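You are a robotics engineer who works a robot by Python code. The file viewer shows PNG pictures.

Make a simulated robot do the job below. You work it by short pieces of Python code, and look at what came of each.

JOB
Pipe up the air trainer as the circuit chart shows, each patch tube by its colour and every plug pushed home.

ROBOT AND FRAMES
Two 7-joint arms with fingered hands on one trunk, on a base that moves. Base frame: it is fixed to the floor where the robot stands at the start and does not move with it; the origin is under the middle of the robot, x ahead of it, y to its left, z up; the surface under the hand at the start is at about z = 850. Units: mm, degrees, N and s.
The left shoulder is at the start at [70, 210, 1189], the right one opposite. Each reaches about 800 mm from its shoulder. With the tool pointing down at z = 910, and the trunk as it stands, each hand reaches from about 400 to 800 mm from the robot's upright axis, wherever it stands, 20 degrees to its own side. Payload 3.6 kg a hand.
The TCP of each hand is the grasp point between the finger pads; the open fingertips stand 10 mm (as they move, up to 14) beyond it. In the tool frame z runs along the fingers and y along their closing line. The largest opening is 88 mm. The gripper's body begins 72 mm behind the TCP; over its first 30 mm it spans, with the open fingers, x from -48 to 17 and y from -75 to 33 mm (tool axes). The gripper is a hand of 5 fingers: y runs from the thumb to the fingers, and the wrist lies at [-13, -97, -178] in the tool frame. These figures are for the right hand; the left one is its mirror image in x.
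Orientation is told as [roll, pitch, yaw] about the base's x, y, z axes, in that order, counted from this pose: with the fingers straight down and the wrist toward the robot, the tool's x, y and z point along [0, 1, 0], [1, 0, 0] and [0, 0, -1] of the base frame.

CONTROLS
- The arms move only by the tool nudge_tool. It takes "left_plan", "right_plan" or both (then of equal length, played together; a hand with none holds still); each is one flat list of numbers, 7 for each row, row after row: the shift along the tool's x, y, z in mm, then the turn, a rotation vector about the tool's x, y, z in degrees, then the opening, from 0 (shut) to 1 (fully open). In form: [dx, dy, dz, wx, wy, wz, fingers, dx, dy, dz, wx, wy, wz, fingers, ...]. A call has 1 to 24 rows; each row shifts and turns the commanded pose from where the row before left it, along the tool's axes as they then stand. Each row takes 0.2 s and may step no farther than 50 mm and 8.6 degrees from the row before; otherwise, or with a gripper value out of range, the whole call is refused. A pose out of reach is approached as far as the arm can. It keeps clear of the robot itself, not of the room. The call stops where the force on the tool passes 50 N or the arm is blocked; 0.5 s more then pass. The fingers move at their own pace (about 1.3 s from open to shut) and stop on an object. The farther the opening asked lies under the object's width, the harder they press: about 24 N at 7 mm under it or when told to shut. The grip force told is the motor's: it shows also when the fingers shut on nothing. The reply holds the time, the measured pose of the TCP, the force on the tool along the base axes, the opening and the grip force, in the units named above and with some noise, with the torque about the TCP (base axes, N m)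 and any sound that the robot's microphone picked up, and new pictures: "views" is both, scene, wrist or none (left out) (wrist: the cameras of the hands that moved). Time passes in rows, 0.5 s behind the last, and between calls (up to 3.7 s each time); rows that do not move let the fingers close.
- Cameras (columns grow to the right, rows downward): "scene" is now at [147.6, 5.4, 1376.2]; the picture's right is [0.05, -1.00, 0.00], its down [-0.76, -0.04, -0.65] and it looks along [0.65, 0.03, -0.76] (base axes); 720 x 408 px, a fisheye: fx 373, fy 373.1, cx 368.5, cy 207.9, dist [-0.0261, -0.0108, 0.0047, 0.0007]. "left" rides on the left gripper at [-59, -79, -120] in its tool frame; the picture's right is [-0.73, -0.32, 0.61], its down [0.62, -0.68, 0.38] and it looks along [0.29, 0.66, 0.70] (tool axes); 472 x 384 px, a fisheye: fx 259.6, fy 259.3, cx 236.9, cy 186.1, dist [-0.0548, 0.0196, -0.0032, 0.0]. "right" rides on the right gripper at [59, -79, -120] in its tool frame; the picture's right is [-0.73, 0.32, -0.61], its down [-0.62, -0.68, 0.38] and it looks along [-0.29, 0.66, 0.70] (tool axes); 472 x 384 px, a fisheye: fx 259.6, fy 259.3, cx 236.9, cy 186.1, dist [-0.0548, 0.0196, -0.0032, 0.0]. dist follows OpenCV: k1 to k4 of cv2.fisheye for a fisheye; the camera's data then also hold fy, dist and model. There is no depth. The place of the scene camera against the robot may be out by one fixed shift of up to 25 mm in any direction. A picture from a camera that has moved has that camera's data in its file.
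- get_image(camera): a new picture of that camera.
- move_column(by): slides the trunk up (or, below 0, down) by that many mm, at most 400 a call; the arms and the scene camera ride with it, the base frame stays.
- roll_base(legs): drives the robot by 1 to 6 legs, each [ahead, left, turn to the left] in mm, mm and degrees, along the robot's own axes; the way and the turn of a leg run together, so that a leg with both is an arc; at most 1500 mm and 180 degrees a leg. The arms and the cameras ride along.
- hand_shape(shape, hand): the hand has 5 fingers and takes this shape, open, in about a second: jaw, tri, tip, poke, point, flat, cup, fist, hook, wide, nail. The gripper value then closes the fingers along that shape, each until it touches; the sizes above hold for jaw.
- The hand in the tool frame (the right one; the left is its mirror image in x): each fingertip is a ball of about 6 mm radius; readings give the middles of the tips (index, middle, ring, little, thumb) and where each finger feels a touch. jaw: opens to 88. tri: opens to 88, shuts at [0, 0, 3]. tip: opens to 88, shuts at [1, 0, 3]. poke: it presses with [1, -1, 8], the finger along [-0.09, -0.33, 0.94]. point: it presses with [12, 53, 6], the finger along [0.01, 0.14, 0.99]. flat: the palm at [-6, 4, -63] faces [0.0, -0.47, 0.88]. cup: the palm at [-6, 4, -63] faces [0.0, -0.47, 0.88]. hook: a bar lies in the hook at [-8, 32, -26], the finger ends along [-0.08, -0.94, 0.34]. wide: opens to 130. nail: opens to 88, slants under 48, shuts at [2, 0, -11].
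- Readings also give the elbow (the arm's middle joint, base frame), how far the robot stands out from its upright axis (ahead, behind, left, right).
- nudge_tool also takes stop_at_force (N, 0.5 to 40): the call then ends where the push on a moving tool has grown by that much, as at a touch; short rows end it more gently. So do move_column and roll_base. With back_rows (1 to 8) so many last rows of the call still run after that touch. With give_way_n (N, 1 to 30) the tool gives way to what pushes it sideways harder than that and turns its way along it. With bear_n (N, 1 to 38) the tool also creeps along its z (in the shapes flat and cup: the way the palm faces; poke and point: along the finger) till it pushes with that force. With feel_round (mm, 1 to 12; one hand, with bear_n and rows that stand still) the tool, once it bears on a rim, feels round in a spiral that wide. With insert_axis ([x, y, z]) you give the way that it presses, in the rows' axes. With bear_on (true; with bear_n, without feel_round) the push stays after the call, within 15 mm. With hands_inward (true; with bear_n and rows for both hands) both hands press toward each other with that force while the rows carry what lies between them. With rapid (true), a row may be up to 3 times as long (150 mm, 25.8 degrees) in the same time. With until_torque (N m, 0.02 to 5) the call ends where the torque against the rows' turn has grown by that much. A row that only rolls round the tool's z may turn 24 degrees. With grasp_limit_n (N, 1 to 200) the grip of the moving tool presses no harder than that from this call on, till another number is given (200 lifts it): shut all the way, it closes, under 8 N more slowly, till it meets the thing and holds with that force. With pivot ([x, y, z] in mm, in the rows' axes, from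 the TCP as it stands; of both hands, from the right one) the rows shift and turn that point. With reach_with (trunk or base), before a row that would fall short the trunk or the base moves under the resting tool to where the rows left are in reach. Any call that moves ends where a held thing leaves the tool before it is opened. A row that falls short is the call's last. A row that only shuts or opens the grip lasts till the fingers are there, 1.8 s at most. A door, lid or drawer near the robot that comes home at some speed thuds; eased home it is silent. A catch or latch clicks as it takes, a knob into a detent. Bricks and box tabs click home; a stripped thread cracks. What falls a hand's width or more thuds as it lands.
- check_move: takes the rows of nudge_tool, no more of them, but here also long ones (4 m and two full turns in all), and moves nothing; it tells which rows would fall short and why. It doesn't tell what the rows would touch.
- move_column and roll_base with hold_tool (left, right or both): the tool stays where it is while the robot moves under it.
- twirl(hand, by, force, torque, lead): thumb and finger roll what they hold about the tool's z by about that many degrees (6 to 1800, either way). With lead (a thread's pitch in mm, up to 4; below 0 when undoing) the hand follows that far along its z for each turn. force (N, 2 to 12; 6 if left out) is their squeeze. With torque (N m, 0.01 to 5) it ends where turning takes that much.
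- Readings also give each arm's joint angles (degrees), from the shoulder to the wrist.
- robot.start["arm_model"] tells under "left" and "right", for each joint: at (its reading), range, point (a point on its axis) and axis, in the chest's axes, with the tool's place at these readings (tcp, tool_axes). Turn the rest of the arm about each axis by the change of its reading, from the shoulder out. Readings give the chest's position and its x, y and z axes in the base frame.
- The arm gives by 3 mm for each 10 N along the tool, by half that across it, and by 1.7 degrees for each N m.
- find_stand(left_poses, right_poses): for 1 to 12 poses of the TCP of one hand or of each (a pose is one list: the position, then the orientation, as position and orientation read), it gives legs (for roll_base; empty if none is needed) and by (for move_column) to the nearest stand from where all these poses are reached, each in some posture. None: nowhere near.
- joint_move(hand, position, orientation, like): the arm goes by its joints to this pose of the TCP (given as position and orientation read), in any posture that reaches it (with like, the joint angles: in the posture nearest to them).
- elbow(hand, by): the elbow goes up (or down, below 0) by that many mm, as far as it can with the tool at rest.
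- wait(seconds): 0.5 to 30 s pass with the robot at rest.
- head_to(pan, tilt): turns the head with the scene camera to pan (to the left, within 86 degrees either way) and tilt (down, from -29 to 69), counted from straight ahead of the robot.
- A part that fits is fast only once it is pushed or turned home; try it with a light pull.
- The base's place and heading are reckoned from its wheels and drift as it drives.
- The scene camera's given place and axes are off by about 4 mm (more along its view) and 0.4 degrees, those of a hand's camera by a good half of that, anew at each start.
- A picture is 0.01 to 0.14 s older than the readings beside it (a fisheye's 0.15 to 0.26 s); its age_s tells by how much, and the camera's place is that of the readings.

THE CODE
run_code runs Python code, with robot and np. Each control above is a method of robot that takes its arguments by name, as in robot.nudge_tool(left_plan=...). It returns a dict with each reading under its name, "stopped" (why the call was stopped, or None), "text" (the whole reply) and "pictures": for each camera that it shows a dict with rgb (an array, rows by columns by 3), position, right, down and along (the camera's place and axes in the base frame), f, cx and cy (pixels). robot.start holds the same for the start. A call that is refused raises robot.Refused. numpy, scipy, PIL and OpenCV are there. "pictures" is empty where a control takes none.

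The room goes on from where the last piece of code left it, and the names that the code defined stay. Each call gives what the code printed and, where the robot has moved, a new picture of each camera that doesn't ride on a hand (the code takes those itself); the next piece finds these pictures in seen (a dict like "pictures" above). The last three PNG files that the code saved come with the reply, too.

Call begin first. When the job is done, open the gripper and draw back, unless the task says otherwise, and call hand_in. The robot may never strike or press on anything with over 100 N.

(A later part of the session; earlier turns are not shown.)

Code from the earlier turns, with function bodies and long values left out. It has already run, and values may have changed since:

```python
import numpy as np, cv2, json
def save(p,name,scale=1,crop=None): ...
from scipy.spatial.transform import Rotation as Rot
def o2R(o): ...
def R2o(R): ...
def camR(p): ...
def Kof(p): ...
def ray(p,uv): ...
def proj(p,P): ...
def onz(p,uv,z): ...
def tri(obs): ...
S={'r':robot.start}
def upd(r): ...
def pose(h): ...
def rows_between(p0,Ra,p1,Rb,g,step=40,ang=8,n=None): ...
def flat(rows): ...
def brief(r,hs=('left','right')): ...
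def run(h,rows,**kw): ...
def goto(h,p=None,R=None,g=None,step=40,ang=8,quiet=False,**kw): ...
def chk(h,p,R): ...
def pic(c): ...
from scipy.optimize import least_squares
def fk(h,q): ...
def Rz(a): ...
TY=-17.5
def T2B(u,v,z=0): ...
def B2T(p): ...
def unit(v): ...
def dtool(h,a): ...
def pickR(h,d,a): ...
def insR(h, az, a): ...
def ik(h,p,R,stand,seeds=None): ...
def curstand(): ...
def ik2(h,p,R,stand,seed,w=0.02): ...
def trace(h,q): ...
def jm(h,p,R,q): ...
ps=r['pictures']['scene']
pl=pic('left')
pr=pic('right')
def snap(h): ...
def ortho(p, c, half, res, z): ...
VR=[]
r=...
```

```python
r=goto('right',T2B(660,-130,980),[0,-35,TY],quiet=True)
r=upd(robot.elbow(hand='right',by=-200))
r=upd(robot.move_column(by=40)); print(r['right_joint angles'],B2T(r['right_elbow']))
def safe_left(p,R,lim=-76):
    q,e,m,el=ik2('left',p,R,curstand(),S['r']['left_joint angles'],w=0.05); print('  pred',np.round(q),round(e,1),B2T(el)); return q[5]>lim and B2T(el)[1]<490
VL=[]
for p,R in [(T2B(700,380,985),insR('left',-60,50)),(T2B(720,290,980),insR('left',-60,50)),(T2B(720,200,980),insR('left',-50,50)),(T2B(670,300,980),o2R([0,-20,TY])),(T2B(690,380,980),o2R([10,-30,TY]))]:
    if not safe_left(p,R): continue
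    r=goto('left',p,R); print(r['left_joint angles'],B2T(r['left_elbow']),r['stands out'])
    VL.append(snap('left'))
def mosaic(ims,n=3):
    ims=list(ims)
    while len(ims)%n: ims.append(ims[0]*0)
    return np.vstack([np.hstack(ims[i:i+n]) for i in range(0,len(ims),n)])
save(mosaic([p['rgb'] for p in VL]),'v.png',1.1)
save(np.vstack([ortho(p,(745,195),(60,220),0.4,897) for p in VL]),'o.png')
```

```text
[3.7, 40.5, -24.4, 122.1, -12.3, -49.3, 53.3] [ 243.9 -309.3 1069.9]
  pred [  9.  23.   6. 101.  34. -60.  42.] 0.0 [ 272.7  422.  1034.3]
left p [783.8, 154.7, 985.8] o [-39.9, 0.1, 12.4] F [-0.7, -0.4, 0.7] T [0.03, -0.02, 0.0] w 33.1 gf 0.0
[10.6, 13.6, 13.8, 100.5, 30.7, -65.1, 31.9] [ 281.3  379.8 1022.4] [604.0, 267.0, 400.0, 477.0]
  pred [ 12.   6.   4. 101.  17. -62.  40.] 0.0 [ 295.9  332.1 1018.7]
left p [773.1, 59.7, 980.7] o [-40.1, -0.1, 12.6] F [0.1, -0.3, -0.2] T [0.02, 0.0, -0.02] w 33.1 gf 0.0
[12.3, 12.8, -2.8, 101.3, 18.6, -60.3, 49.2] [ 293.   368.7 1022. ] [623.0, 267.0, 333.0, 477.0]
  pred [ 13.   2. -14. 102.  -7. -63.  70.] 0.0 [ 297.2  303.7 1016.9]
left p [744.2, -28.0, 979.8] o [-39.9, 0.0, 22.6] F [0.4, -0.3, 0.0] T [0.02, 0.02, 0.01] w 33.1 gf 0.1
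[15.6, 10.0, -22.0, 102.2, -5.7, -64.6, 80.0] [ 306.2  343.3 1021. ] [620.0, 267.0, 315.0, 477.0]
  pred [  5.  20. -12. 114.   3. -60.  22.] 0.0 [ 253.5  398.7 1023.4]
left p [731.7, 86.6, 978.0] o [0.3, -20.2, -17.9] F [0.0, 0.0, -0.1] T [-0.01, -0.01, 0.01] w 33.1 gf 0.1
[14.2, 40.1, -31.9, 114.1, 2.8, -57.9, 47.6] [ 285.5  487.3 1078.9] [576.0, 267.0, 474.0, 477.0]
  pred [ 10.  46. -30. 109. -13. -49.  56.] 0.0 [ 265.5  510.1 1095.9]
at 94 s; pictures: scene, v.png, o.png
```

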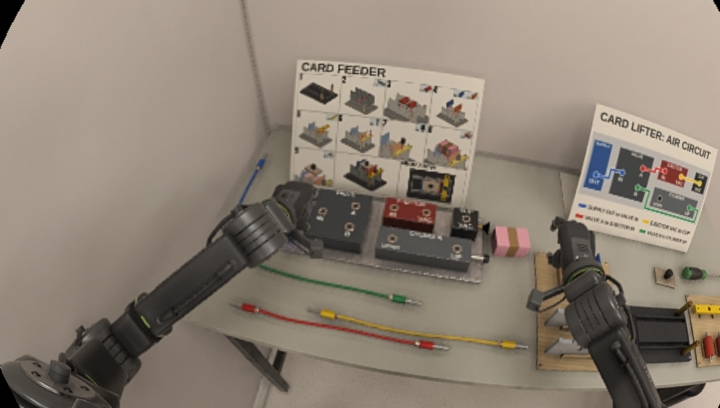

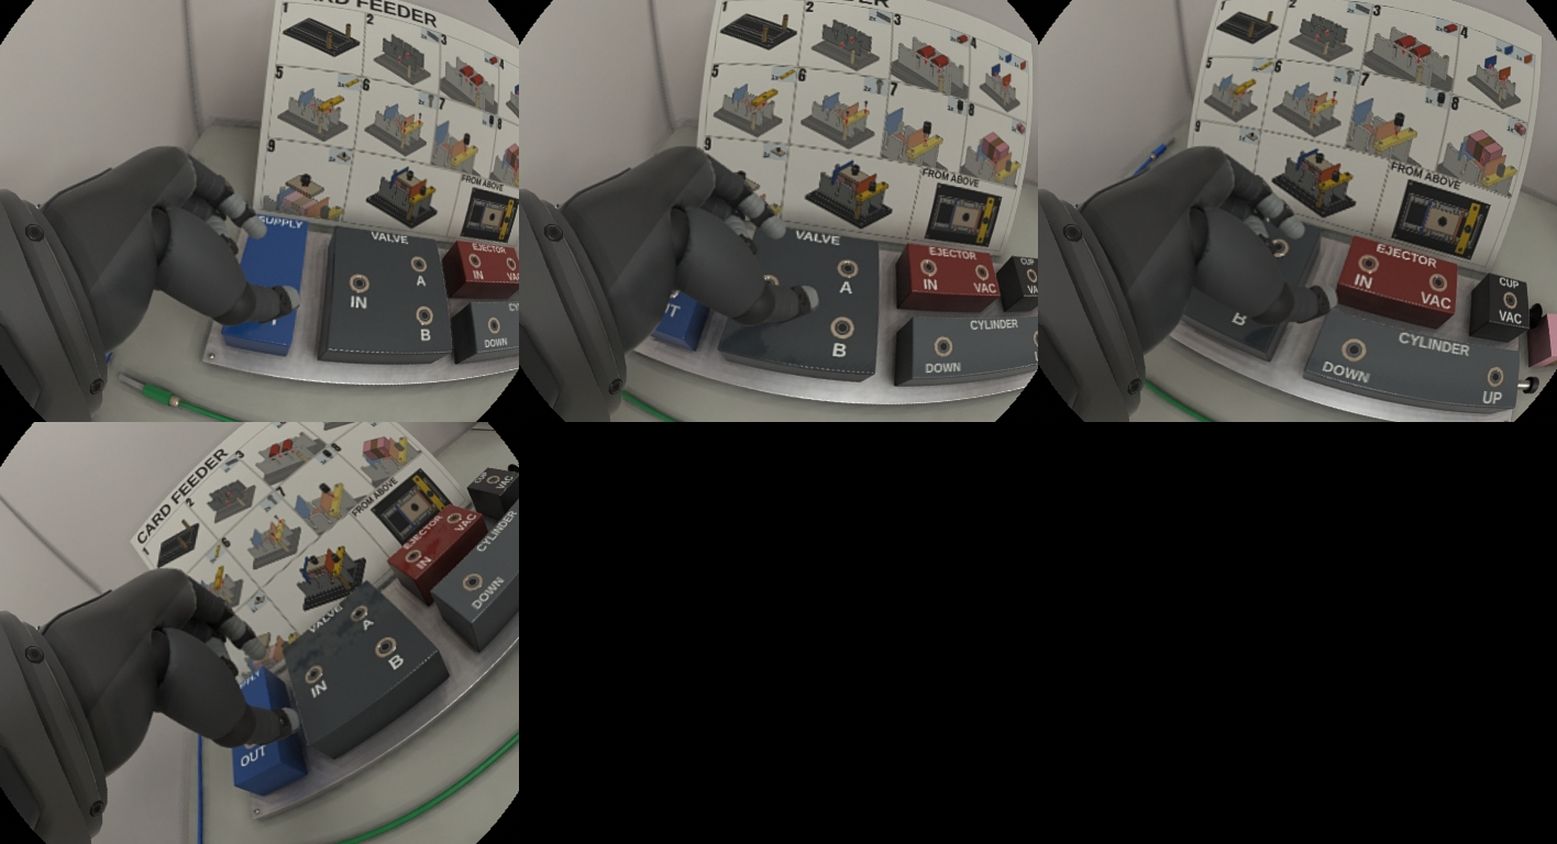

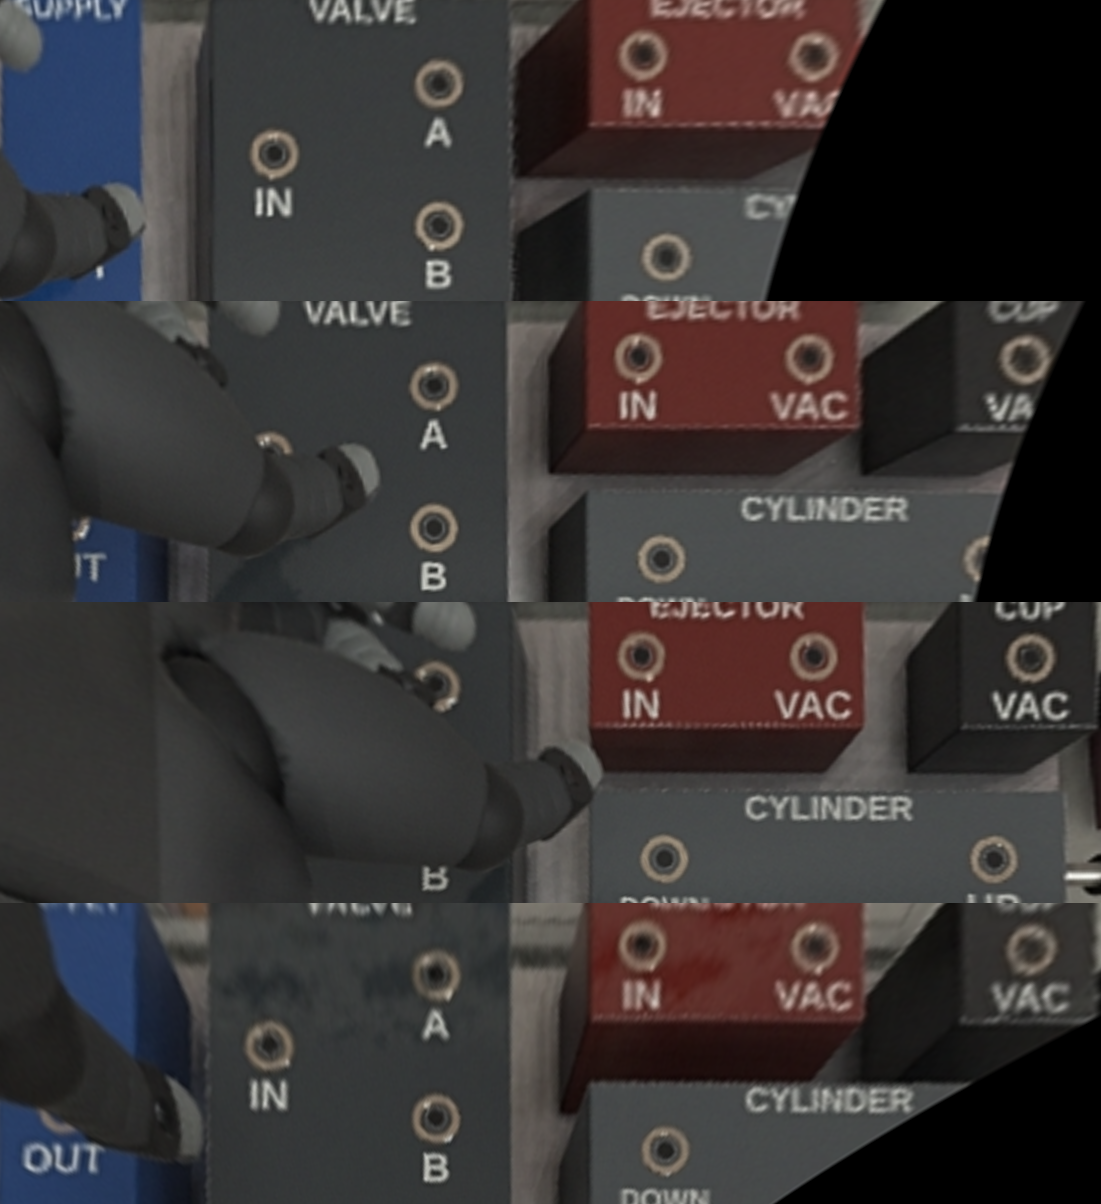

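```python
r=upd(robot.elbow(hand='left',by=-60)); print(r['left_joint angles'],B2T(r['left_elbow']),r['stands out'])
SK=dict(OUT=(720,383),VIN=(744,305),A=(772,239.5),B=(716,239.5),UP=(704,18),EIN=(784,158),EVAC=(784,90),CUP=(784,3),DOWN=(704,149.5))
def ring(p,c,z=897,win=5,res=0.25):
    H=12+win; im=ortho(p,c,(H,H),res,z).astype(np.float32)
    f=np.minimum(im[...,0],150)*0.3+np.minimum(im[...,1],130)*0.7
    n=int(11/res); yy,xx=np.mgrid[-n:n+1,-n:n+1]*res; rr=np.hypot(xx,yy)
    t=np.exp(-((rr-7.6)/1.6)**2).astype(np.float32)
    m=cv2.matchTemplate(f,t,cv2.TM_CCOEFF_NORMED); i,j=np.unravel_index(m.argmax(),m.shape)
    u=c[0]+H-(i+n)*res; v=c[1]+H-(j+n)*res
    return (u,v),float(m.max()),proj(p,T2B(u,v,z))
OBS=[]
for vi,p in enumerate(VR+VL):
    s=''
    for k,c in SK.items():
        uv=proj(p,T2B(*c,897))
        if not(8<uv[0]<464 and 8<uv[1]<376): continue
        cc,sc,uv=ring(p,c)
        if sc>0.62: OBS.append((vi,k,uv)); s+=' %s(%.1f,%.1f;%.2f)'%(k,*cc,sc)
    print(vi,p['hand'],s)
for p in VR[:2]+VL[:2]: print(p['Rt'].T@(p['position']-p['tcp']))
```

```text
[5.1, 20.3, -12.0, 114.2, 3.3, -59.3, 21.1] [ 252.1  403.1 1021.4] [576.0, 267.0, 377.0, 477.0]
0 right  A(772.0,238.2;0.85) UP(704.8,18.0;0.85) EIN(784.2,157.2;0.78) EVAC(784.2,89.2;0.79) CUP(784.8,3.2;0.86) DOWN(704.5,148.5;0.87)
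1 right  A(771.5,240.5;0.88) B(715.0,240.2;0.90) EIN(783.8,159.2;0.87) EVAC(784.0,91.0;0.90) CUP(784.0,4.8;0.88) DOWN(703.2,149.8;0.87)
2 right  VIN(745.0,304.8;0.91) A(773.2,239.8;0.91) B(717.0,239.5;0.93) UP(706.0,19.0;0.92) EIN(785.5,158.5;0.91) EVAC(785.8,90.5;0.90) DOWN(705.5,149.2;0.93)
3 right  OUT(719.8,382.5;0.85) VIN(744.8,302.8;0.89) A(772.5,238.2;0.80) B(717.0,238.0;0.92) EIN(784.8,157.2;0.75) DOWN(705.0,148.0;0.90)
4 right  A(777.2,240.8;0.84) UP(708.8,17.0;0.85) EIN(789.5,158.5;0.84) EVAC(789.2,89.8;0.84) DOWN(708.8,149.2;0.87)
5 left  VIN(743.5,305.2;0.93) A(771.5,239.5;0.95) B(714.8,239.5;0.93) EIN(783.0,158.0;0.93) DOWN(702.2,148.5;0.92)
6 left  A(771.0,241.5;0.95) B(714.2,241.5;0.94) EIN(782.5,159.8;0.92) EVAC(782.2,91.2;0.94) DOWN(702.0,150.5;0.93)
7 left  UP(702.2,17.5;0.92) EIN(783.5,158.5;0.91) EVAC(783.0,89.8;0.94) CUP(782.8,3.0;0.96) DOWN(702.5,149.5;0.92)
8 left  VIN(747.8,307.2;0.89) A(776.0,240.5;0.82) B(718.8,240.5;0.89) EIN(788.0,158.0;0.89) EVAC(787.2,89.2;0.88) CUP(786.5,2.8;0.91) DOWN(706.0,149.0;0.88)
[  58.9  -79.3 -120.5]
[  57.5  -80.3 -120.9]
[ -59.3  -80.4 -119.4]
[ -58.5  -80.4 -118.4]
at 96 s; pictures: scene
```

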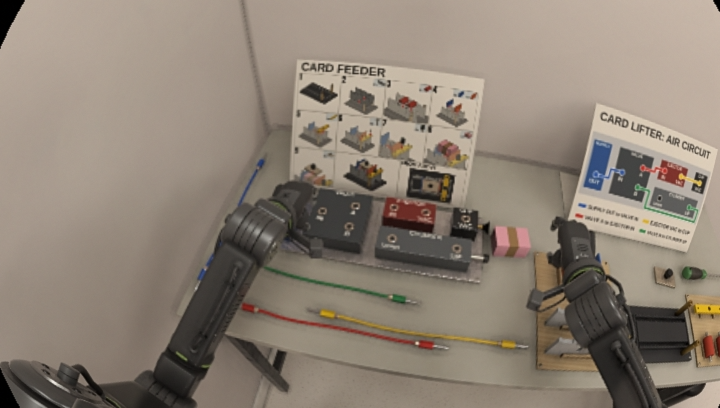

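```python
VV=VR+VL; keys=list(SK)
def corr(p,e,dt=np.zeros(3)):
    q=dict(p); R=camR(p); R2=R@Rot.from_rotvec(np.radians(e[3:6])).as_matrix()
    q['position']=p['position']+R@e[:3]+dt; q['right'],q['down'],q['along']=R2.T; return q
def unpack(x): return x[:27].reshape(9,3),{'right':x[27:33],'left':x[33:39]},x[39:].reshape(-1,3)
def resf(x):
    X,E,D=unpack(x); cs=[corr(p,E[p['hand']],D[i]) for i,p in enumerate(VV)]
    o=[(proj(cs[vi],X[keys.index(k)])-uv)/0.3 for vi,k,uv in OBS]
    pri=[E[h][:3]/2.5 for h in E]+[E[h][3:]/0.25 for h in E]+[D.ravel()/1.2,(X[:,2]-X[:,2].mean())/1.0]
    return np.concatenate(o+pri)
x0=np.r_[np.array([T2B(*SK[k],897) for k in keys]).ravel(),np.zeros(12+3*len(VV))]
o=least_squares(resf,x0); X,EX,D=unpack(o.x)
for k,x in zip(keys,X): print(k,B2T(x))
print({h:np.round(EX[h],2).tolist() for h in EX}); print(np.array([B2T(d) for d in D])); print('rms px',0.3*np.sqrt(np.mean(o.fun[:2*len(OBS)]**2)))
SK3={k:B2T(x) for k,x in zip(keys,X)}
r=upd(robot.roll_base(legs=[[15,-55,0]])); print(r['robot x, y, heading'],B2T(r['chest position']))
```

```text
OUT [719.2 384.  899.9]
VIN [743.9 304.2 899.9]
A [771.7 239.2 900. ]
B [715.6 239.2 900. ]
UP [703.7  19.2 899.8]
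EIN [783.6 158.2 899.9]
EVAC [783.6  90.3 899.8]
CUP [783.6   4.4 899.7]
DOWN [703.7 149.2 899.9]
{'right': [-0.21, -0.34, -2.5, 0.1, 0.17, 0.17], 'left': [1.34, -0.35, 0.92, 0.14, 0.1, -0.21]}
[[ 0.4  0.2  0.3]
 [ 1.1 -0.1 -0.2]
 [-0.7 -0.   0.2]
 [-0.1  0.5  0.6]
 [-1.  -0.6 -1.1]
 [ 0.2 -0.2 -0.2]
 [ 0.5 -1.   0.3]
 [ 0.1  0.9 -0.2]
 [-0.6  0.4  0. ]]
rms px 0.07689993229805393
[147.5, -13.5, -17.5] [ 148.3   31.8 1309.4]
at 97 s; pictures: scene
```

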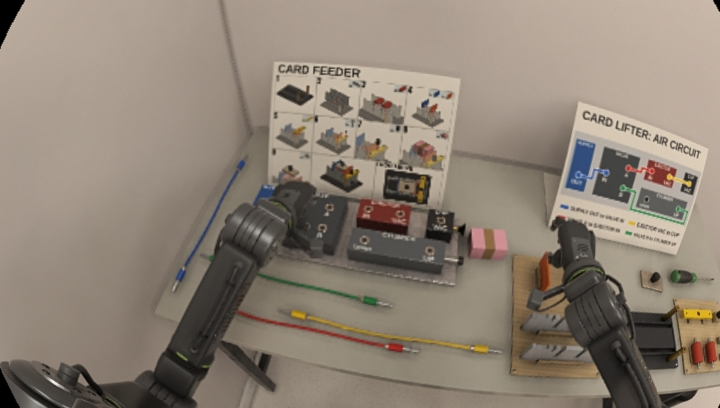

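```python
_snap=snap
def snap(h):
    p=_snap(h); return corr(p,EX[h])
def lgo(p=None,R=None,g=None,seg=60,**kw):
    # left arm in short pieces with an elbow guard against the wall
    p0,Ra=pose('left'); p=p0 if p is None else np.array(p,float); R=Ra if R is None else (o2R(R) if np.shape(R)==(3,) else R)
    rv=Rot.from_matrix(Ra.T@R).as_rotvec()
    n=max(1,int(np.ceil(max(np.linalg.norm(p-p0)/seg,np.degrees(np.linalg.norm(rv))/20))))
    for i in range(1,n+1):
        r=goto('left',p0+(p-p0)*i/n,Ra@Rot.from_rotvec(rv*i/n).as_matrix(),g,quiet=True,**kw)
        if r['stopped']: break
        if B2T(r['left_elbow'])[1]>440: r=upd(robot.elbow(hand='left',by=-50)); print('  elbow lowered',B2T(r['left_elbow']))
    tb('left'); return r
def tb(h):
    r=S['r']; print(h,'T',B2T(r[h+'_position']),'o',r[h+'_orientation'],'F',B2T(r[h+'_contact_force']),'w',r[h+'_grip_width'],'gf',r[h+'_finger_force'],'q',np.round(r[h+'_joint angles']),'el',np.round(B2T(r[h+'_elbow'])),r['stopped'] or '')
    for l in r['text'].split('\n'):
        if any(w in l for w in ['sound','touch','reach','click','heard','feel']) and 'allow' not in l: print('   >',l)
def rgo(p=None,R=None,g=None,**kw):
    r=goto('right',p,R,g,quiet=True,**kw); tb('right'); return r
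r=lgo(T2B(600,340,1000),insR('left',-70,55))
r=rgo(T2B(560,-60,990),[0,-10,TY])
r=rgo(T2B(511,30,920),[0,0,TY])
pa=snap('right'); save(pa,'r.png',2)
save(ortho(pa,(515,60),(40,70),0.15,856),'o.png')
```

```text
left T [601.1 340.7 999.8] o [-34.8, -0.2, 2.5] F [ 0.6 -0.3 -0.3] w 33.1 gf 0.1 q [-10.  27.  18. 120.  46. -68.  31.] el [ 198.  394. 1038.] 
right T [561.4 -61.3 991.9] o [0.2, -9.8, -17.6] F [ 0.7 -0.4  0.8] w 34.5 gf 0.1 q [ -9.  -1. -22. 134. -19. -81.  15.] el [ 193. -156. 1005.] 
right T [511.4  31.8 919.6] o [-0.4, -0.2, -17.4] F [ 0.  -0.1  0.5] w 34.5 gf 0.0 q [-12.  -5. -36. 120. -30. -81.  28.] el [ 176. -129. 1009.]
at 105 s; pictures: scene, r.png, o.png
```

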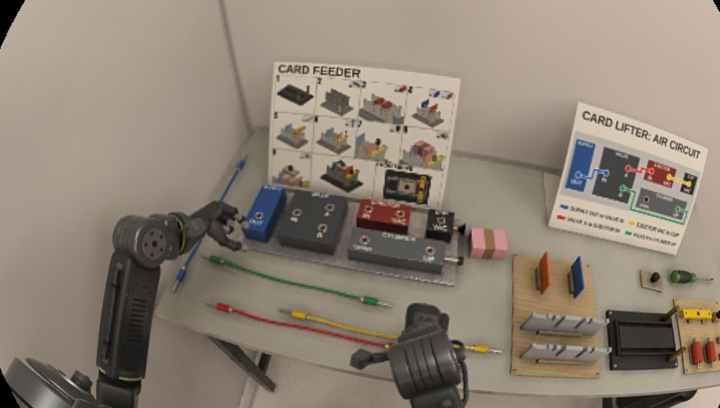

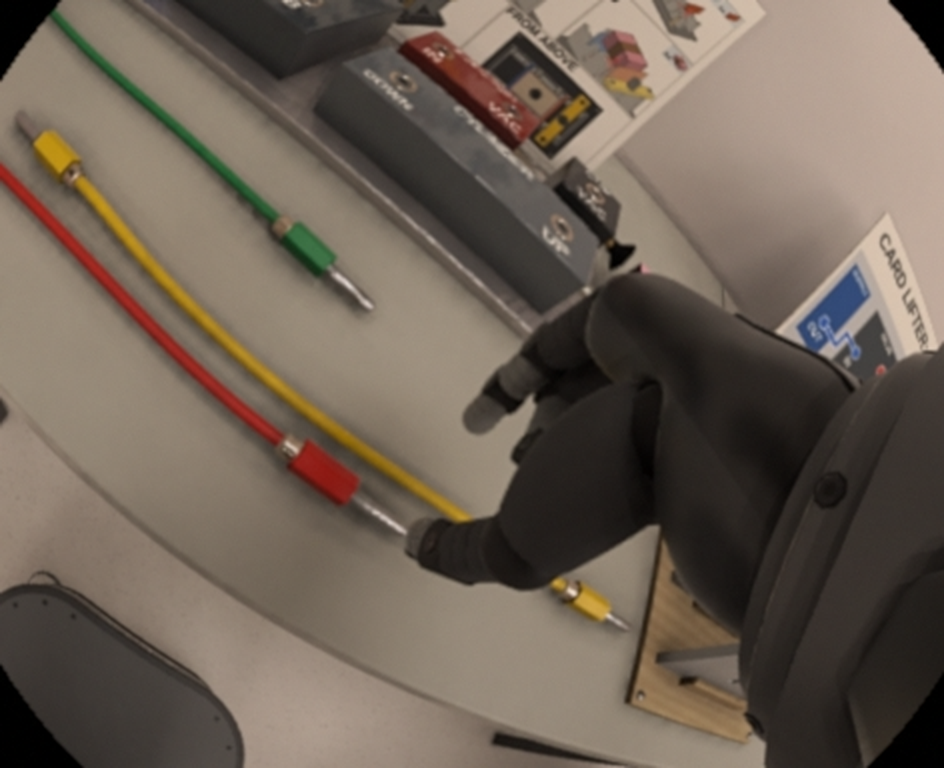

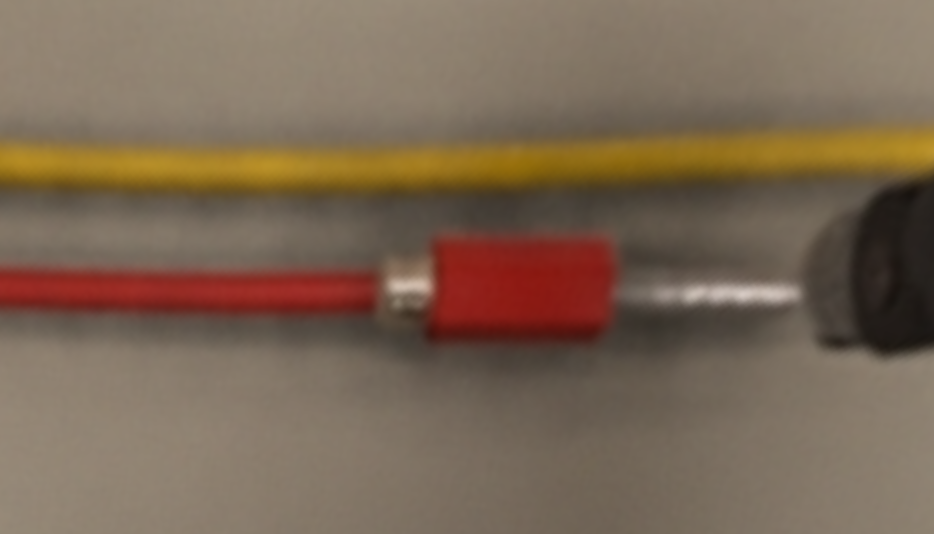

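```python
r=rgo(T2B(520,-40,900),pickR('right',T2B(0,-1),10))
pb=snap('right')
r=rgo(T2B(485,-60,875),pickR('right',T2B(0,-1),0),g=0.27)
r=rgo(T2B(485,-60,845),step=3,stop_at_force=3)
print(r['right_fingertips'])
r=upd(robot.wait(seconds=0.5)); tb('right')
r=rgo(T2B(485,-60,885))
save(pb,'r.png',2)
save(np.vstack([ortho(p,(515,50),(25,70),0.15,z) for z in (853,857) for p in (pa,pb)]),'o.png')
```

```text
right T [520.7 -40.8 898.7] o [-9.8, 0.0, -17.3] F [-0.6  0.5  0. ] w 34.5 gf 0.0 q [-12.   0. -31. 121. -30. -80.  23.] el [ 173. -162. 1002.] 
right T [482.5 -60.  874.1] o [-0.1, 0.2, -17.7] F [ 0.1 -0.8 -0.6] w 22.4 gf 0.0 q [-22.   7. -26. 126. -20. -70.  27.] el [ 123. -197. 1014.] 
right T [485.4 -59.8 860.2] o [-0.2, 0.2, -17.8] F [ 0.6 -0.3  1.7] w 24.1 gf 0.1 q [-19.  12. -29. 123. -19. -69.  34.] el [ 139. -225. 1015.] stopped in row 7 (right hand): the force on the tool changed by as much as was asked; the commanded pose now lies on the row's line, as far along as the tool got
   > right_touch: [[2.6, 19.4, 10.2], -, -, -, -]
[[0.0, 16.7, 2.8], [-7.3, -3.1, -39.9], [-20.7, -6.5, -46.3], [-31.6, -7.0, -52.9], [0.4, -18.5, 3.0]]
right T [485.3 -60.  860.3] o [-0.1, 0.3, -17.8] F [0.  0.9 0.9] w 24.4 gf 0.1 q [-19.  12. -29. 123. -19. -69.  34.] el [ 139. -225. 1015.] 
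   > right_touch: [[3.0, 19.0, 10.1], -, -, -, -]
right T [484.9 -59.4 885.2] o [-0.2, 0.3, -17.8] F [-0.3  0.6 -0.5] w 24.4 gf 0.1 q [-19.  12. -29. 128. -19. -74.  32.] el [ 142. -223. 1015.]
at 112 s; pictures: scene, r.png, o.png
```

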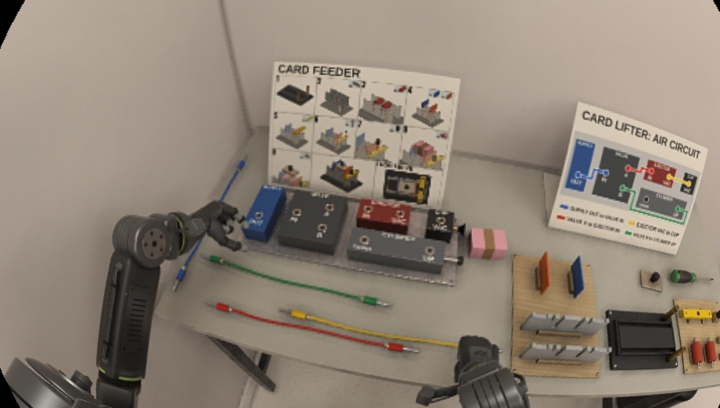

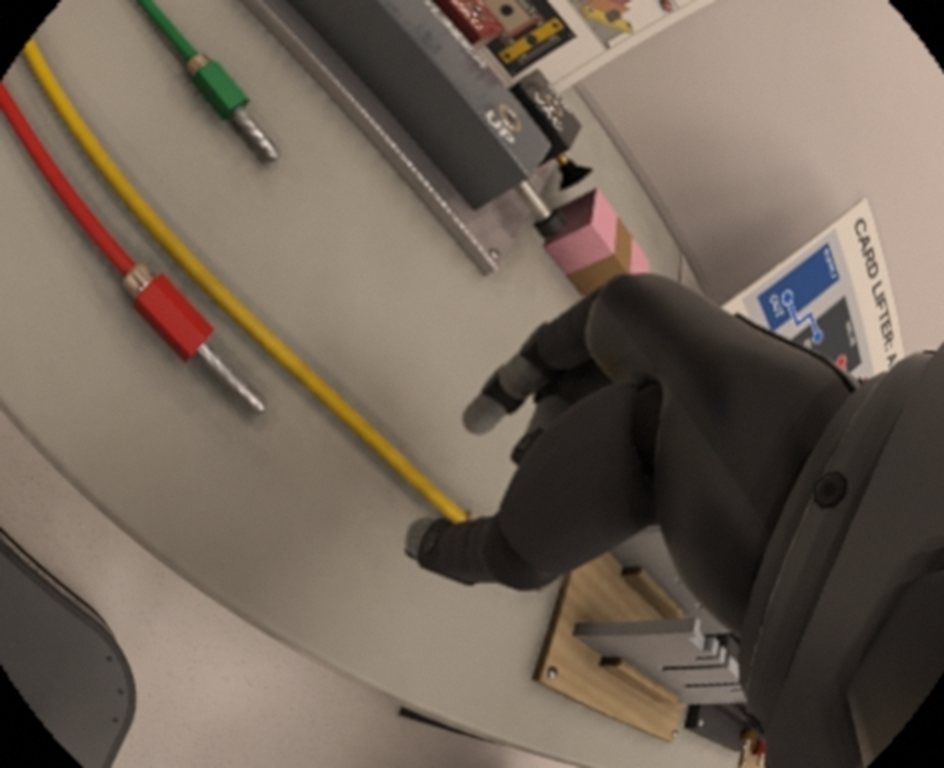

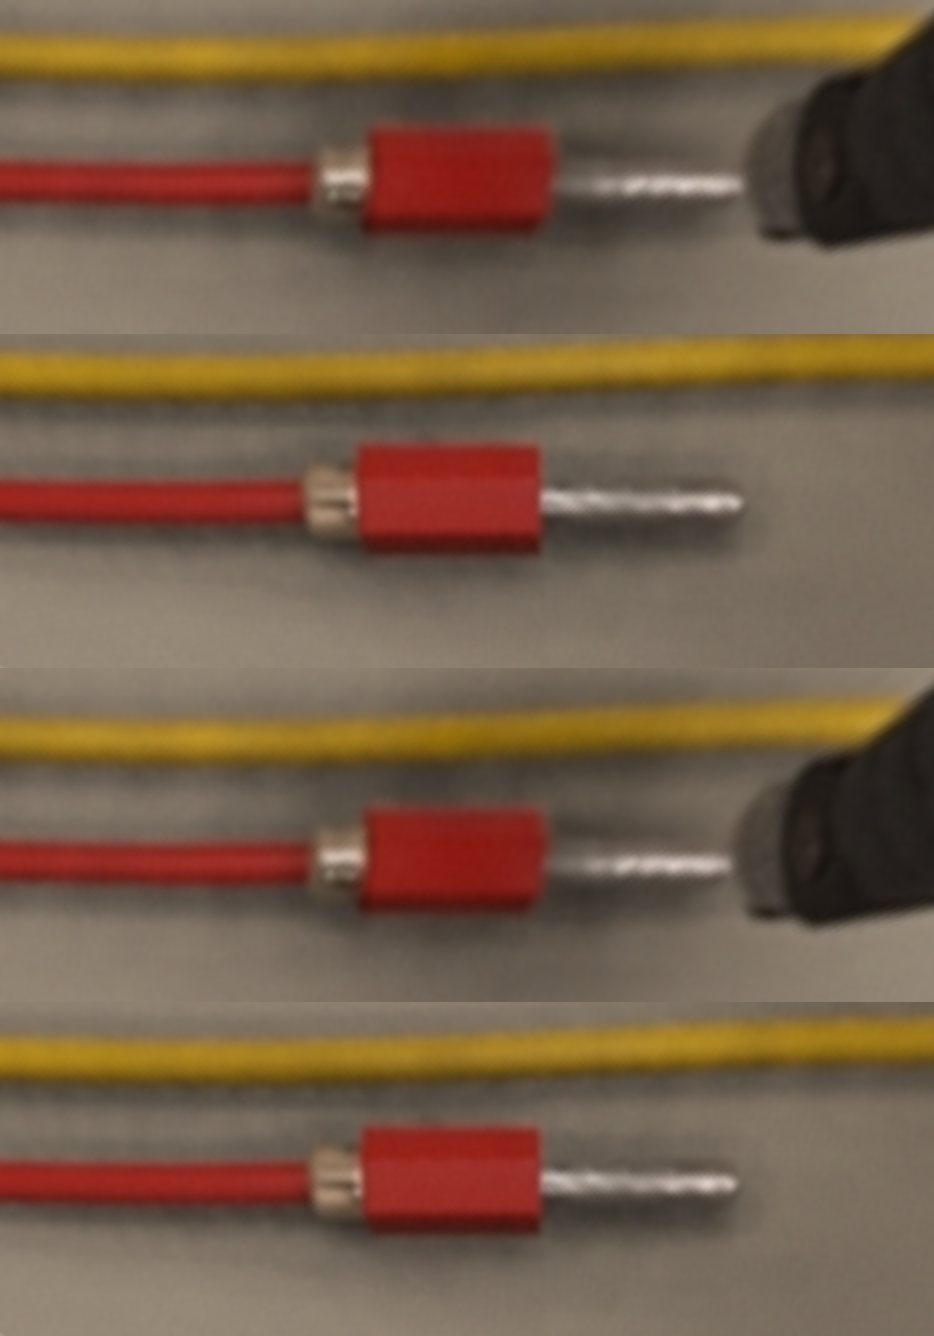

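```python
Rv=pickR('right',T2B(0,-1),0)
r=rgo(T2B(506,24,885),Rv)
r=rgo(T2B(506,24,872),Rv)
p1=snap('right')
r=rgo(T2B(506,24,861.5),Rv,step=3,stop_at_force=3)
p2=snap('right')
save(mosaic([p1['rgb'],p2['rgb']],2),'r.png',1.6)
```

```text
right T [503.9  23.1 887.2] o [0.3, -0.5, -17.4] F [-0.3  0.5 -0.9] w 24.4 gf 0.0 q [-12.  -0. -37. 117. -28. -76.  34.] el [ 169. -154. 1006.] 
right T [508.3  24.7 870.8] o [0.1, 0.2, -17.3] F [ 0.5 -0.5  0.2] w 24.4 gf 0.1 q [-12.  -0. -37. 114. -28. -74.  35.] el [ 174. -156. 1005.] 
right T [504.8  23.7 862. ] o [-0.1, 0.1, -18.0] F [-0.1  0.7 -0.3] w 24.4 gf 0.0 q [-13.   0. -37. 113. -29. -72.  36.] el [ 171. -156. 1004.]
at 116 s; pictures: scene, r.png
```

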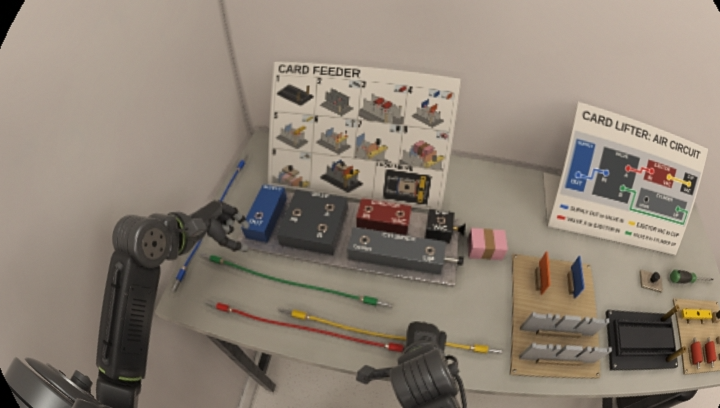

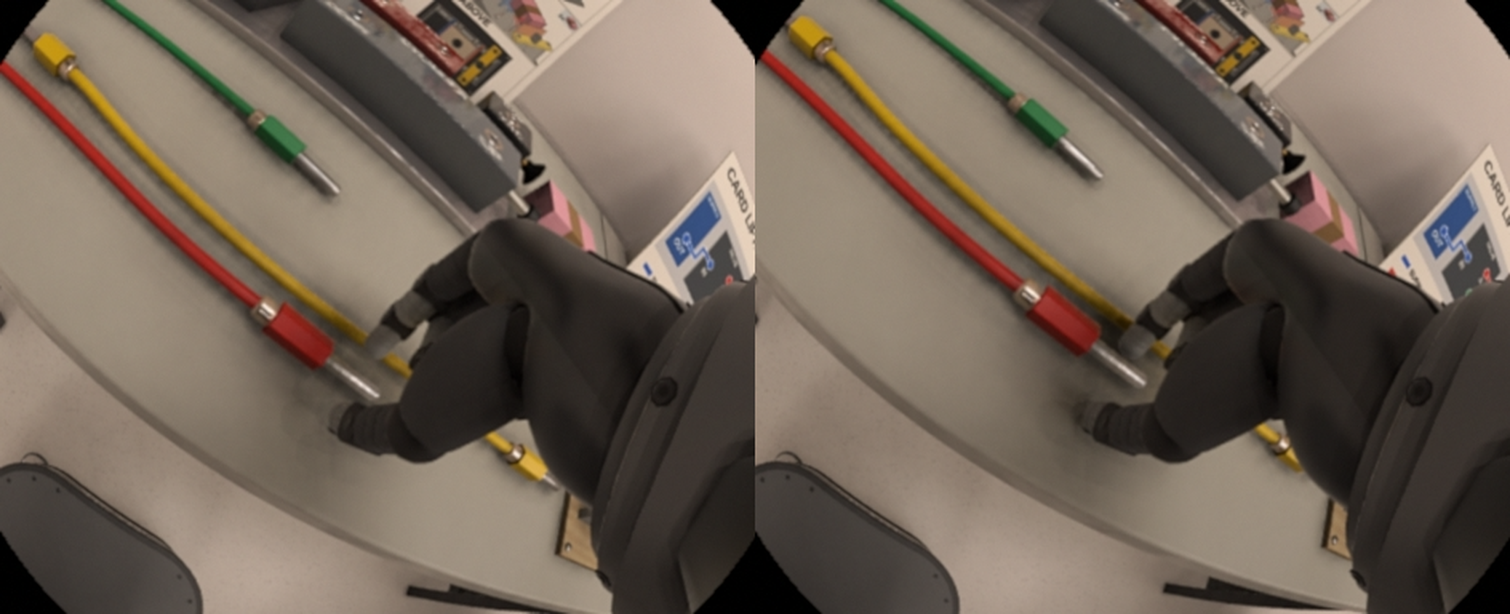

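```python
def still(h,g,n=1,**kw):
    r=run(h,[[0,0,0,0,0,0,g]]*n,**kw); tb(h); return r
r=still('right',0.0,grasp_limit_n=10); print(r['right_fingertips'])
p1=snap('right')
r=rgo(T2B(490,5,866),step=8)
p2=snap('right')
save(mosaic([p1['rgb'],p2['rgb']],2),'r.png',1.6)
```

```text
right T [505.1  22.2 863.5] o [-0.1, 0.0, -18.0] F [ 0.5 -0.5  5.1] w 2.6 gf 8.7 q [-13.   0. -37. 113. -29. -72.  36.] el [ 171. -156. 1004.] 
   > right_touch: [[2.0, -0.1, 4.4], -, -, -, -]
[[2.0, 2.3, 1.1], [-6.6, -3.3, -45.5], [-21.7, -6.0, -50.3], [-29.7, -7.2, -55.0], [0.4, -3.5, 1.1]]
right T [492.5   9.  863.1] o [-0.1, 0.1, -18.0] F [ 0.2 -0.3  0.2] w 0.7 gf 9.8 q [-15.   2. -36. 117. -28. -72.  35.] el [ 158. -169. 1006.] stopped in row 3 (right hand): the held thing left the tool; the commanded pose is now the measured one
at 120 s; pictures: scene, r.png
```

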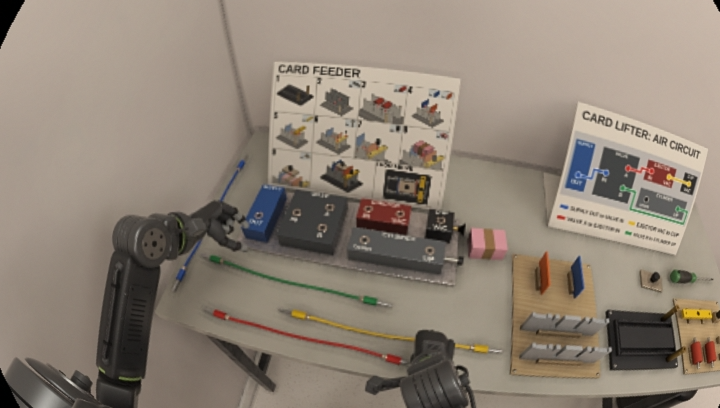

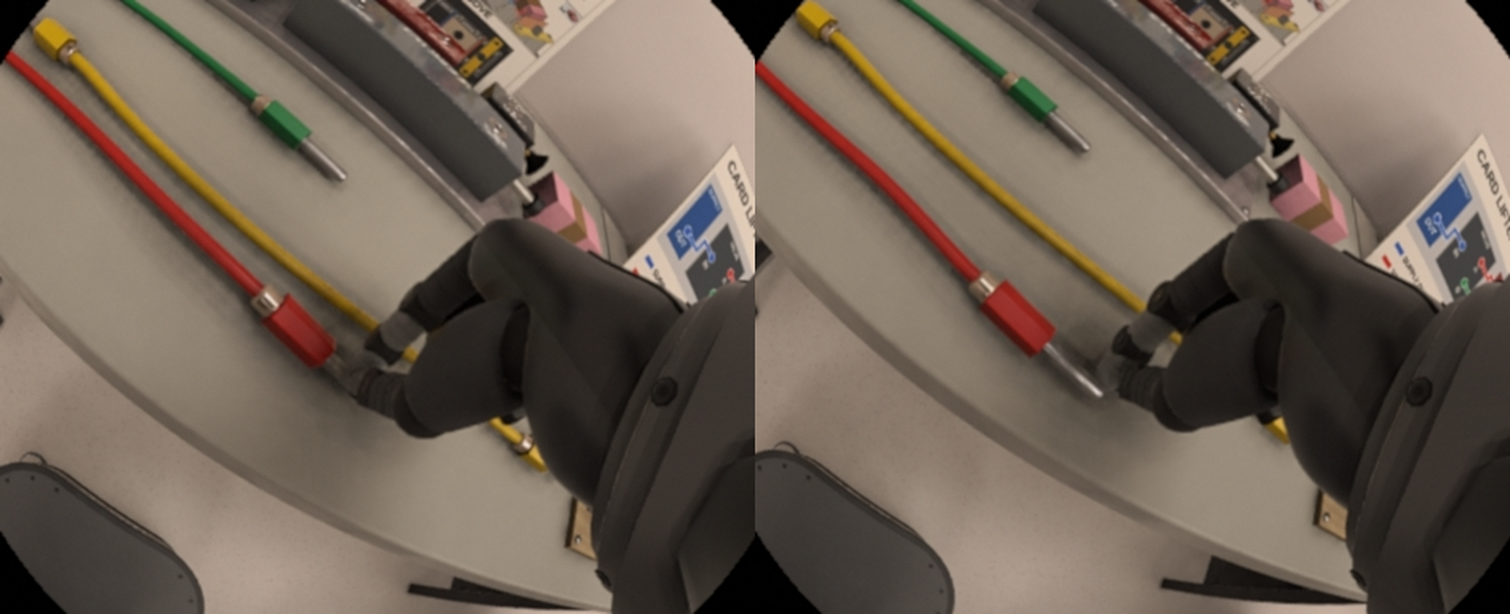

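```python
r=rgo(T2B(492,9,880),g=0.0)
r=still('right',0.4)
r=rgo(T2B(495,10,895),Rv)
pa=snap('right')
def grid(im,c,half,res,stepmm=10):
    im=np.ascontiguousarray(im).copy()
    for u in np.arange(np.ceil((c[0]-half[0])/stepmm)*stepmm,c[0]+half[0]+1e-6,stepmm):
        y=int(round((c[0]+half[0]-u)/res)); cv2.line(im,(0,y),(8,y),(0,255,255),1); cv2.putText(im,'%d'%u,(10,y+4),0,0.38,(0,255,255),1)
        for v in np.arange(np.ceil((c[1]-half[1])/stepmm)*stepmm,c[1]+half[1]+1e-6,stepmm):
            x=int(round((c[1]+half[1]-v)/res)); cv2.circle(im,(x,y),1,(0,255,255),-1)
    for v in np.arange(np.ceil((c[1]-half[1])/stepmm)*stepmm,c[1]+half[1]+1e-6,stepmm):
        x=int(round((c[1]+half[1]-v)/res)); cv2.putText(im,'%d'%v,(x-10,12),0,0.38,(0,255,255),1)
    return im
def og(p,c,half=(30,60),res=0.15,z=857,stepmm=10): return grid(ortho(p,c,half,res,z),c,half,res,stepmm)
def cmask(im,col):
    h=cv2.cvtColor(im,cv2.COLOR_RGB2HSV).astype(int); H,Sa,V=h[...,0],h[...,1],h[...,2]
    if col=='red': return ((H<8)|(H>170))&(Sa>130)&(V>45)
    if col=='yellow': return (H>15)&(H<35)&(Sa>150)&(V>60)
    if col=='green': return (H>50)&(H<90)&(Sa>90)&(V>25)
    if col=='blue': return (H>100)&(H<125)&(Sa>100)&(V>35)
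def findplug(p,c,col,z=857,H=40,res=0.25):
    im=ortho(p,c,(H,H),res,z); m=cmask(im,col).astype(np.uint8)
    m=cv2.morphologyEx(m,cv2.MORPH_OPEN,cv2.getStructuringElement(cv2.MORPH_ELLIPSE,(int(3/res),int(3/res))))
    n,lab,stt,cen=cv2.connectedComponentsWithStats(m); best=None
    for i in range(1,n):
        mi=(lab==i).astype(np.uint8); dt=cv2.distanceTransform(mi,cv2.DIST_L2,5).max()*res
        if dt<5.3: continue
        ys,xs=np.nonzero(mi); P=np.c_[c[0]+H-ys*res,c[1]+H-xs*res]; mu=P.mean(0); w,v=np.linalg.eigh(np.cov(P.T))
        o=(mu,np.degrees(np.arctan2(v[1,1],v[0,1])),np.sqrt(12*w[::-1]))
        if best is None or np.linalg.norm(mu-c)<np.linalg.norm(best[0]-c): best=o
    return best
print(findplug(pa,(495,45),'red'))
save(og(pa,(500,50)),'o.png')
```

```text
right T [490.5   6.4 879.5] o [-0.1, 0.1, -17.9] F [-0.5  0.7 -0.3] w 0.7 gf 9.9 q [-16.   2. -36. 120. -28. -75.  34.] el [ 156. -168. 1006.] 
right T [490.5   6.4 879.4] o [-0.1, 0.1, -18.0] F [ 1.1 -0.6 -0.7] w 32.8 gf 0.0 q [-16.   2. -36. 120. -28. -75.  34.] el [ 156. -168. 1006.] 
right T [496.   11.7 895.4] o [0.0, 0.2, -17.5] F [-0.2  0.2  0.2] w 32.8 gf 0.0 q [-14.   1. -37. 121. -28. -78.  32.] el [ 164. -159. 1005.] 
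(array([487. ,  50.8]), np.float64(83.59464104706076), array([26.8, 15.5]))
at 124 s; pictures: scene, o.png
```

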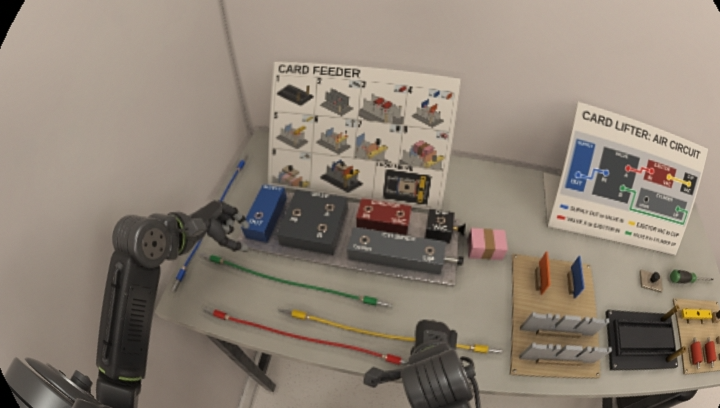

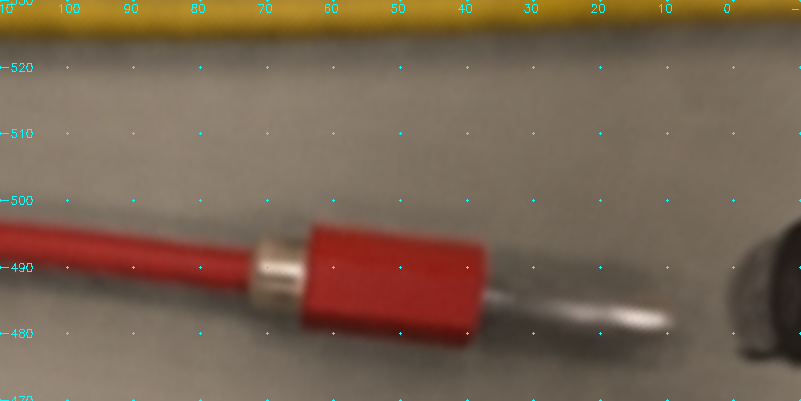

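```python
def azv(az): return T2B(np.cos(np.radians(az)),np.sin(np.radians(az)))
Rv=pickR('right',azv(-96.4),0)
r=rgo(T2B(487,51,885),Rv,g=0.32)
r=rgo(T2B(487,51,872),Rv)
r=rgo(T2B(487,51,855),Rv,step=3,stop_at_force=2.5)
p1=snap('right')
r=still('right',0.0,grasp_limit_n=15); print(r['right_fingertips'])
r=still('right',0.0,2); print(r['right_fingertips'])
p2=snap('right')
save(mosaic([p1['rgb'][180:340,150:350],p2['rgb'][180:340,150:350]],2),'r.png',3.5)
```

```text
right T [485.8  51.8 885.6] o [0.2, 0.0, -23.6] F [-0.3 -0.6 -0.1] w 28.4 gf 0.0 q [-12.  -2. -44. 114. -36. -80.  45.] el [ 173. -144. 1007.] 
right T [487.6  50.9 871.8] o [0.1, 0.0, -24.1] F [-0.   0.8  0.1] w 27.6 gf 0.1 q [-12.  -2. -44. 112. -36. -78.  46.] el [ 173. -144. 1007.] 
right T [488.2  50.  860.1] o [0.1, 0.0, -24.1] F [-0.3 -0.1  0.6] w 27.6 gf 0.1 q [-12.  -2. -43. 110. -36. -76.  47.] el [ 171. -143. 1008.] stopped in row 6 (right hand): the force on the tool changed by as much as was asked; the commanded pose now lies on the row's line, as far along as the tool got
right T [488.1  50.1 860.2] o [0.1, 0.0, -24.1] F [-0.2  0.   0.2] w 9.2 gf 15.7 q [-12.  -2. -43. 110. -36. -76.  47.] el [ 171. -143. 1008.] 
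   > right_touch: [[1.9, 4.8, 1.4], -, -, -, [0.2, -8.6, 3.1]]
[[0.4, 8.2, 2.8], [-7.1, -2.9, -45.0], [-21.6, -6.6, -51.0], [-30.6, -7.6, -56.5], [-0.5, -13.8, 2.5]]
right T [488.1  50.1 860.3] o [0.2, 0.0, -24.1] F [-0.1 -0.4 -0.4] w 9.1 gf 15.2 q [-12.  -2. -43. 110. -36. -76.  47.] el [ 171. -143. 1008.] 
   > right_touch: [[0.9, 5.3, 2.2], -, -, -, [0.4, -9.6, 3.0]]
[[0.4, 8.2, 2.8], [-7.1, -2.4, -48.2], [-21.0, -5.4, -53.8], [-30.6, -5.9, -58.2], [-0.5, -13.8, 2.5]]
at 131 s; pictures: scene, r.png
```

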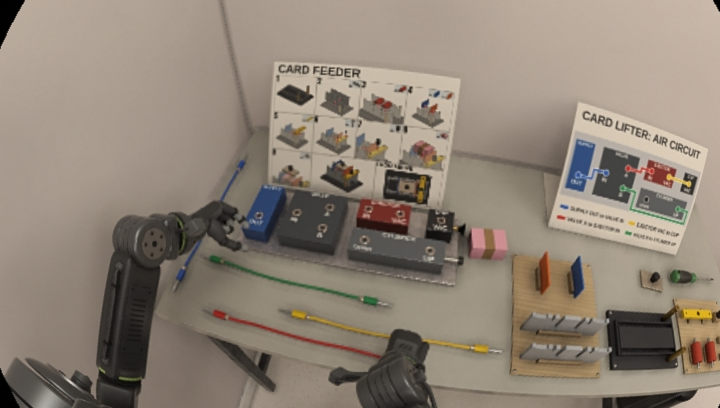

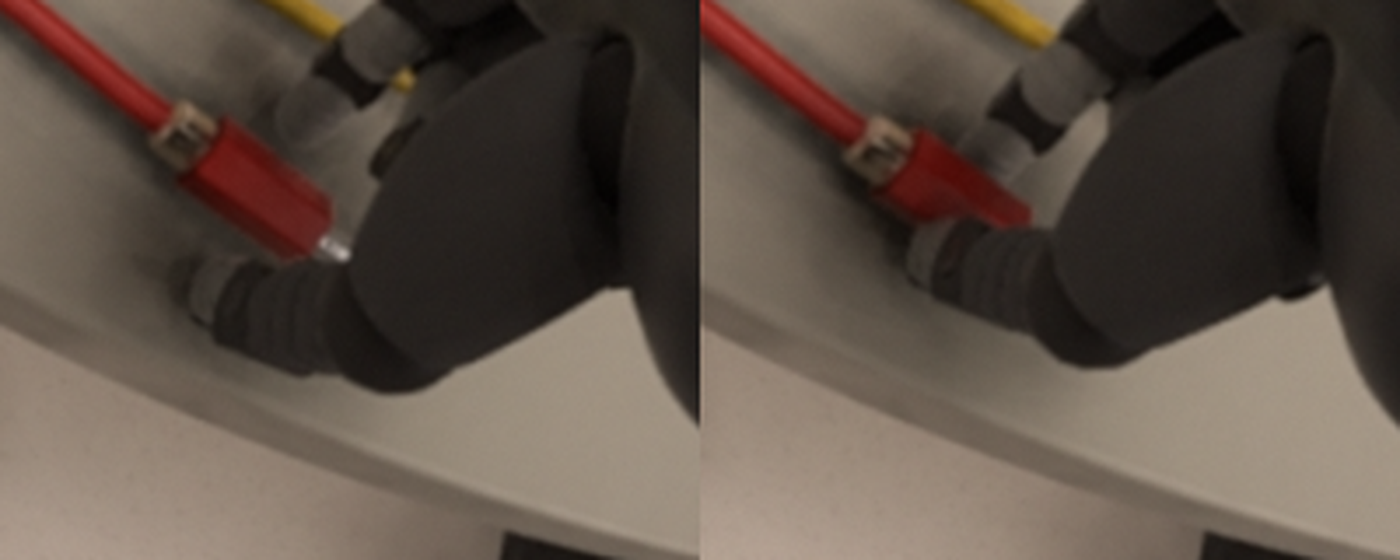

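```python
r=rgo(T2B(490,45,880),step=6)
p1=snap('right')
r=rgo(T2B(495,0,930),pickR('right',azv(-90),0),step=15)
p2=snap('right'); print(r['right_fingertips'])
save(mosaic([p1['rgb'],p2['rgb']],2),'r.png',1.6)
save(pic('scene'),'s.png',4,(150,230,520,408))
```

```text
right T [489.6  46.3 879.3] o [-0.4, -0.1, -24.0] F [-1.   0.8  0.1] w 9.1 gf 15.3 q [-12.  -2. -43. 114. -36. -80.  45.] el [ 169. -145. 1007.] 
   > right_touch: [[0.7, 5.3, 2.4], -, -, -, [-0.1, -9.0, 2.8]]
right T [494.   -1.1 929.6] o [0.3, 0.0, -17.6] F [ 0.3 -0.  -0.6] w 9.1 gf 14.9 q [-17.  -4. -33. 128. -28. -81.  23.] el [ 149. -138. 1012.] 
   > right_touch: [[1.5, 5.2, 2.5], -, -, -, [-0.2, -9.4, 3.5]]
[[0.4, 8.2, 2.8], [-6.5, -1.8, -49.3], [-20.7, -5.7, -55.8], [-31.6, -5.2, -59.5], [0.4, -12.7, 2.2]]
at 135 s; pictures: scene, r.png, s.png
```

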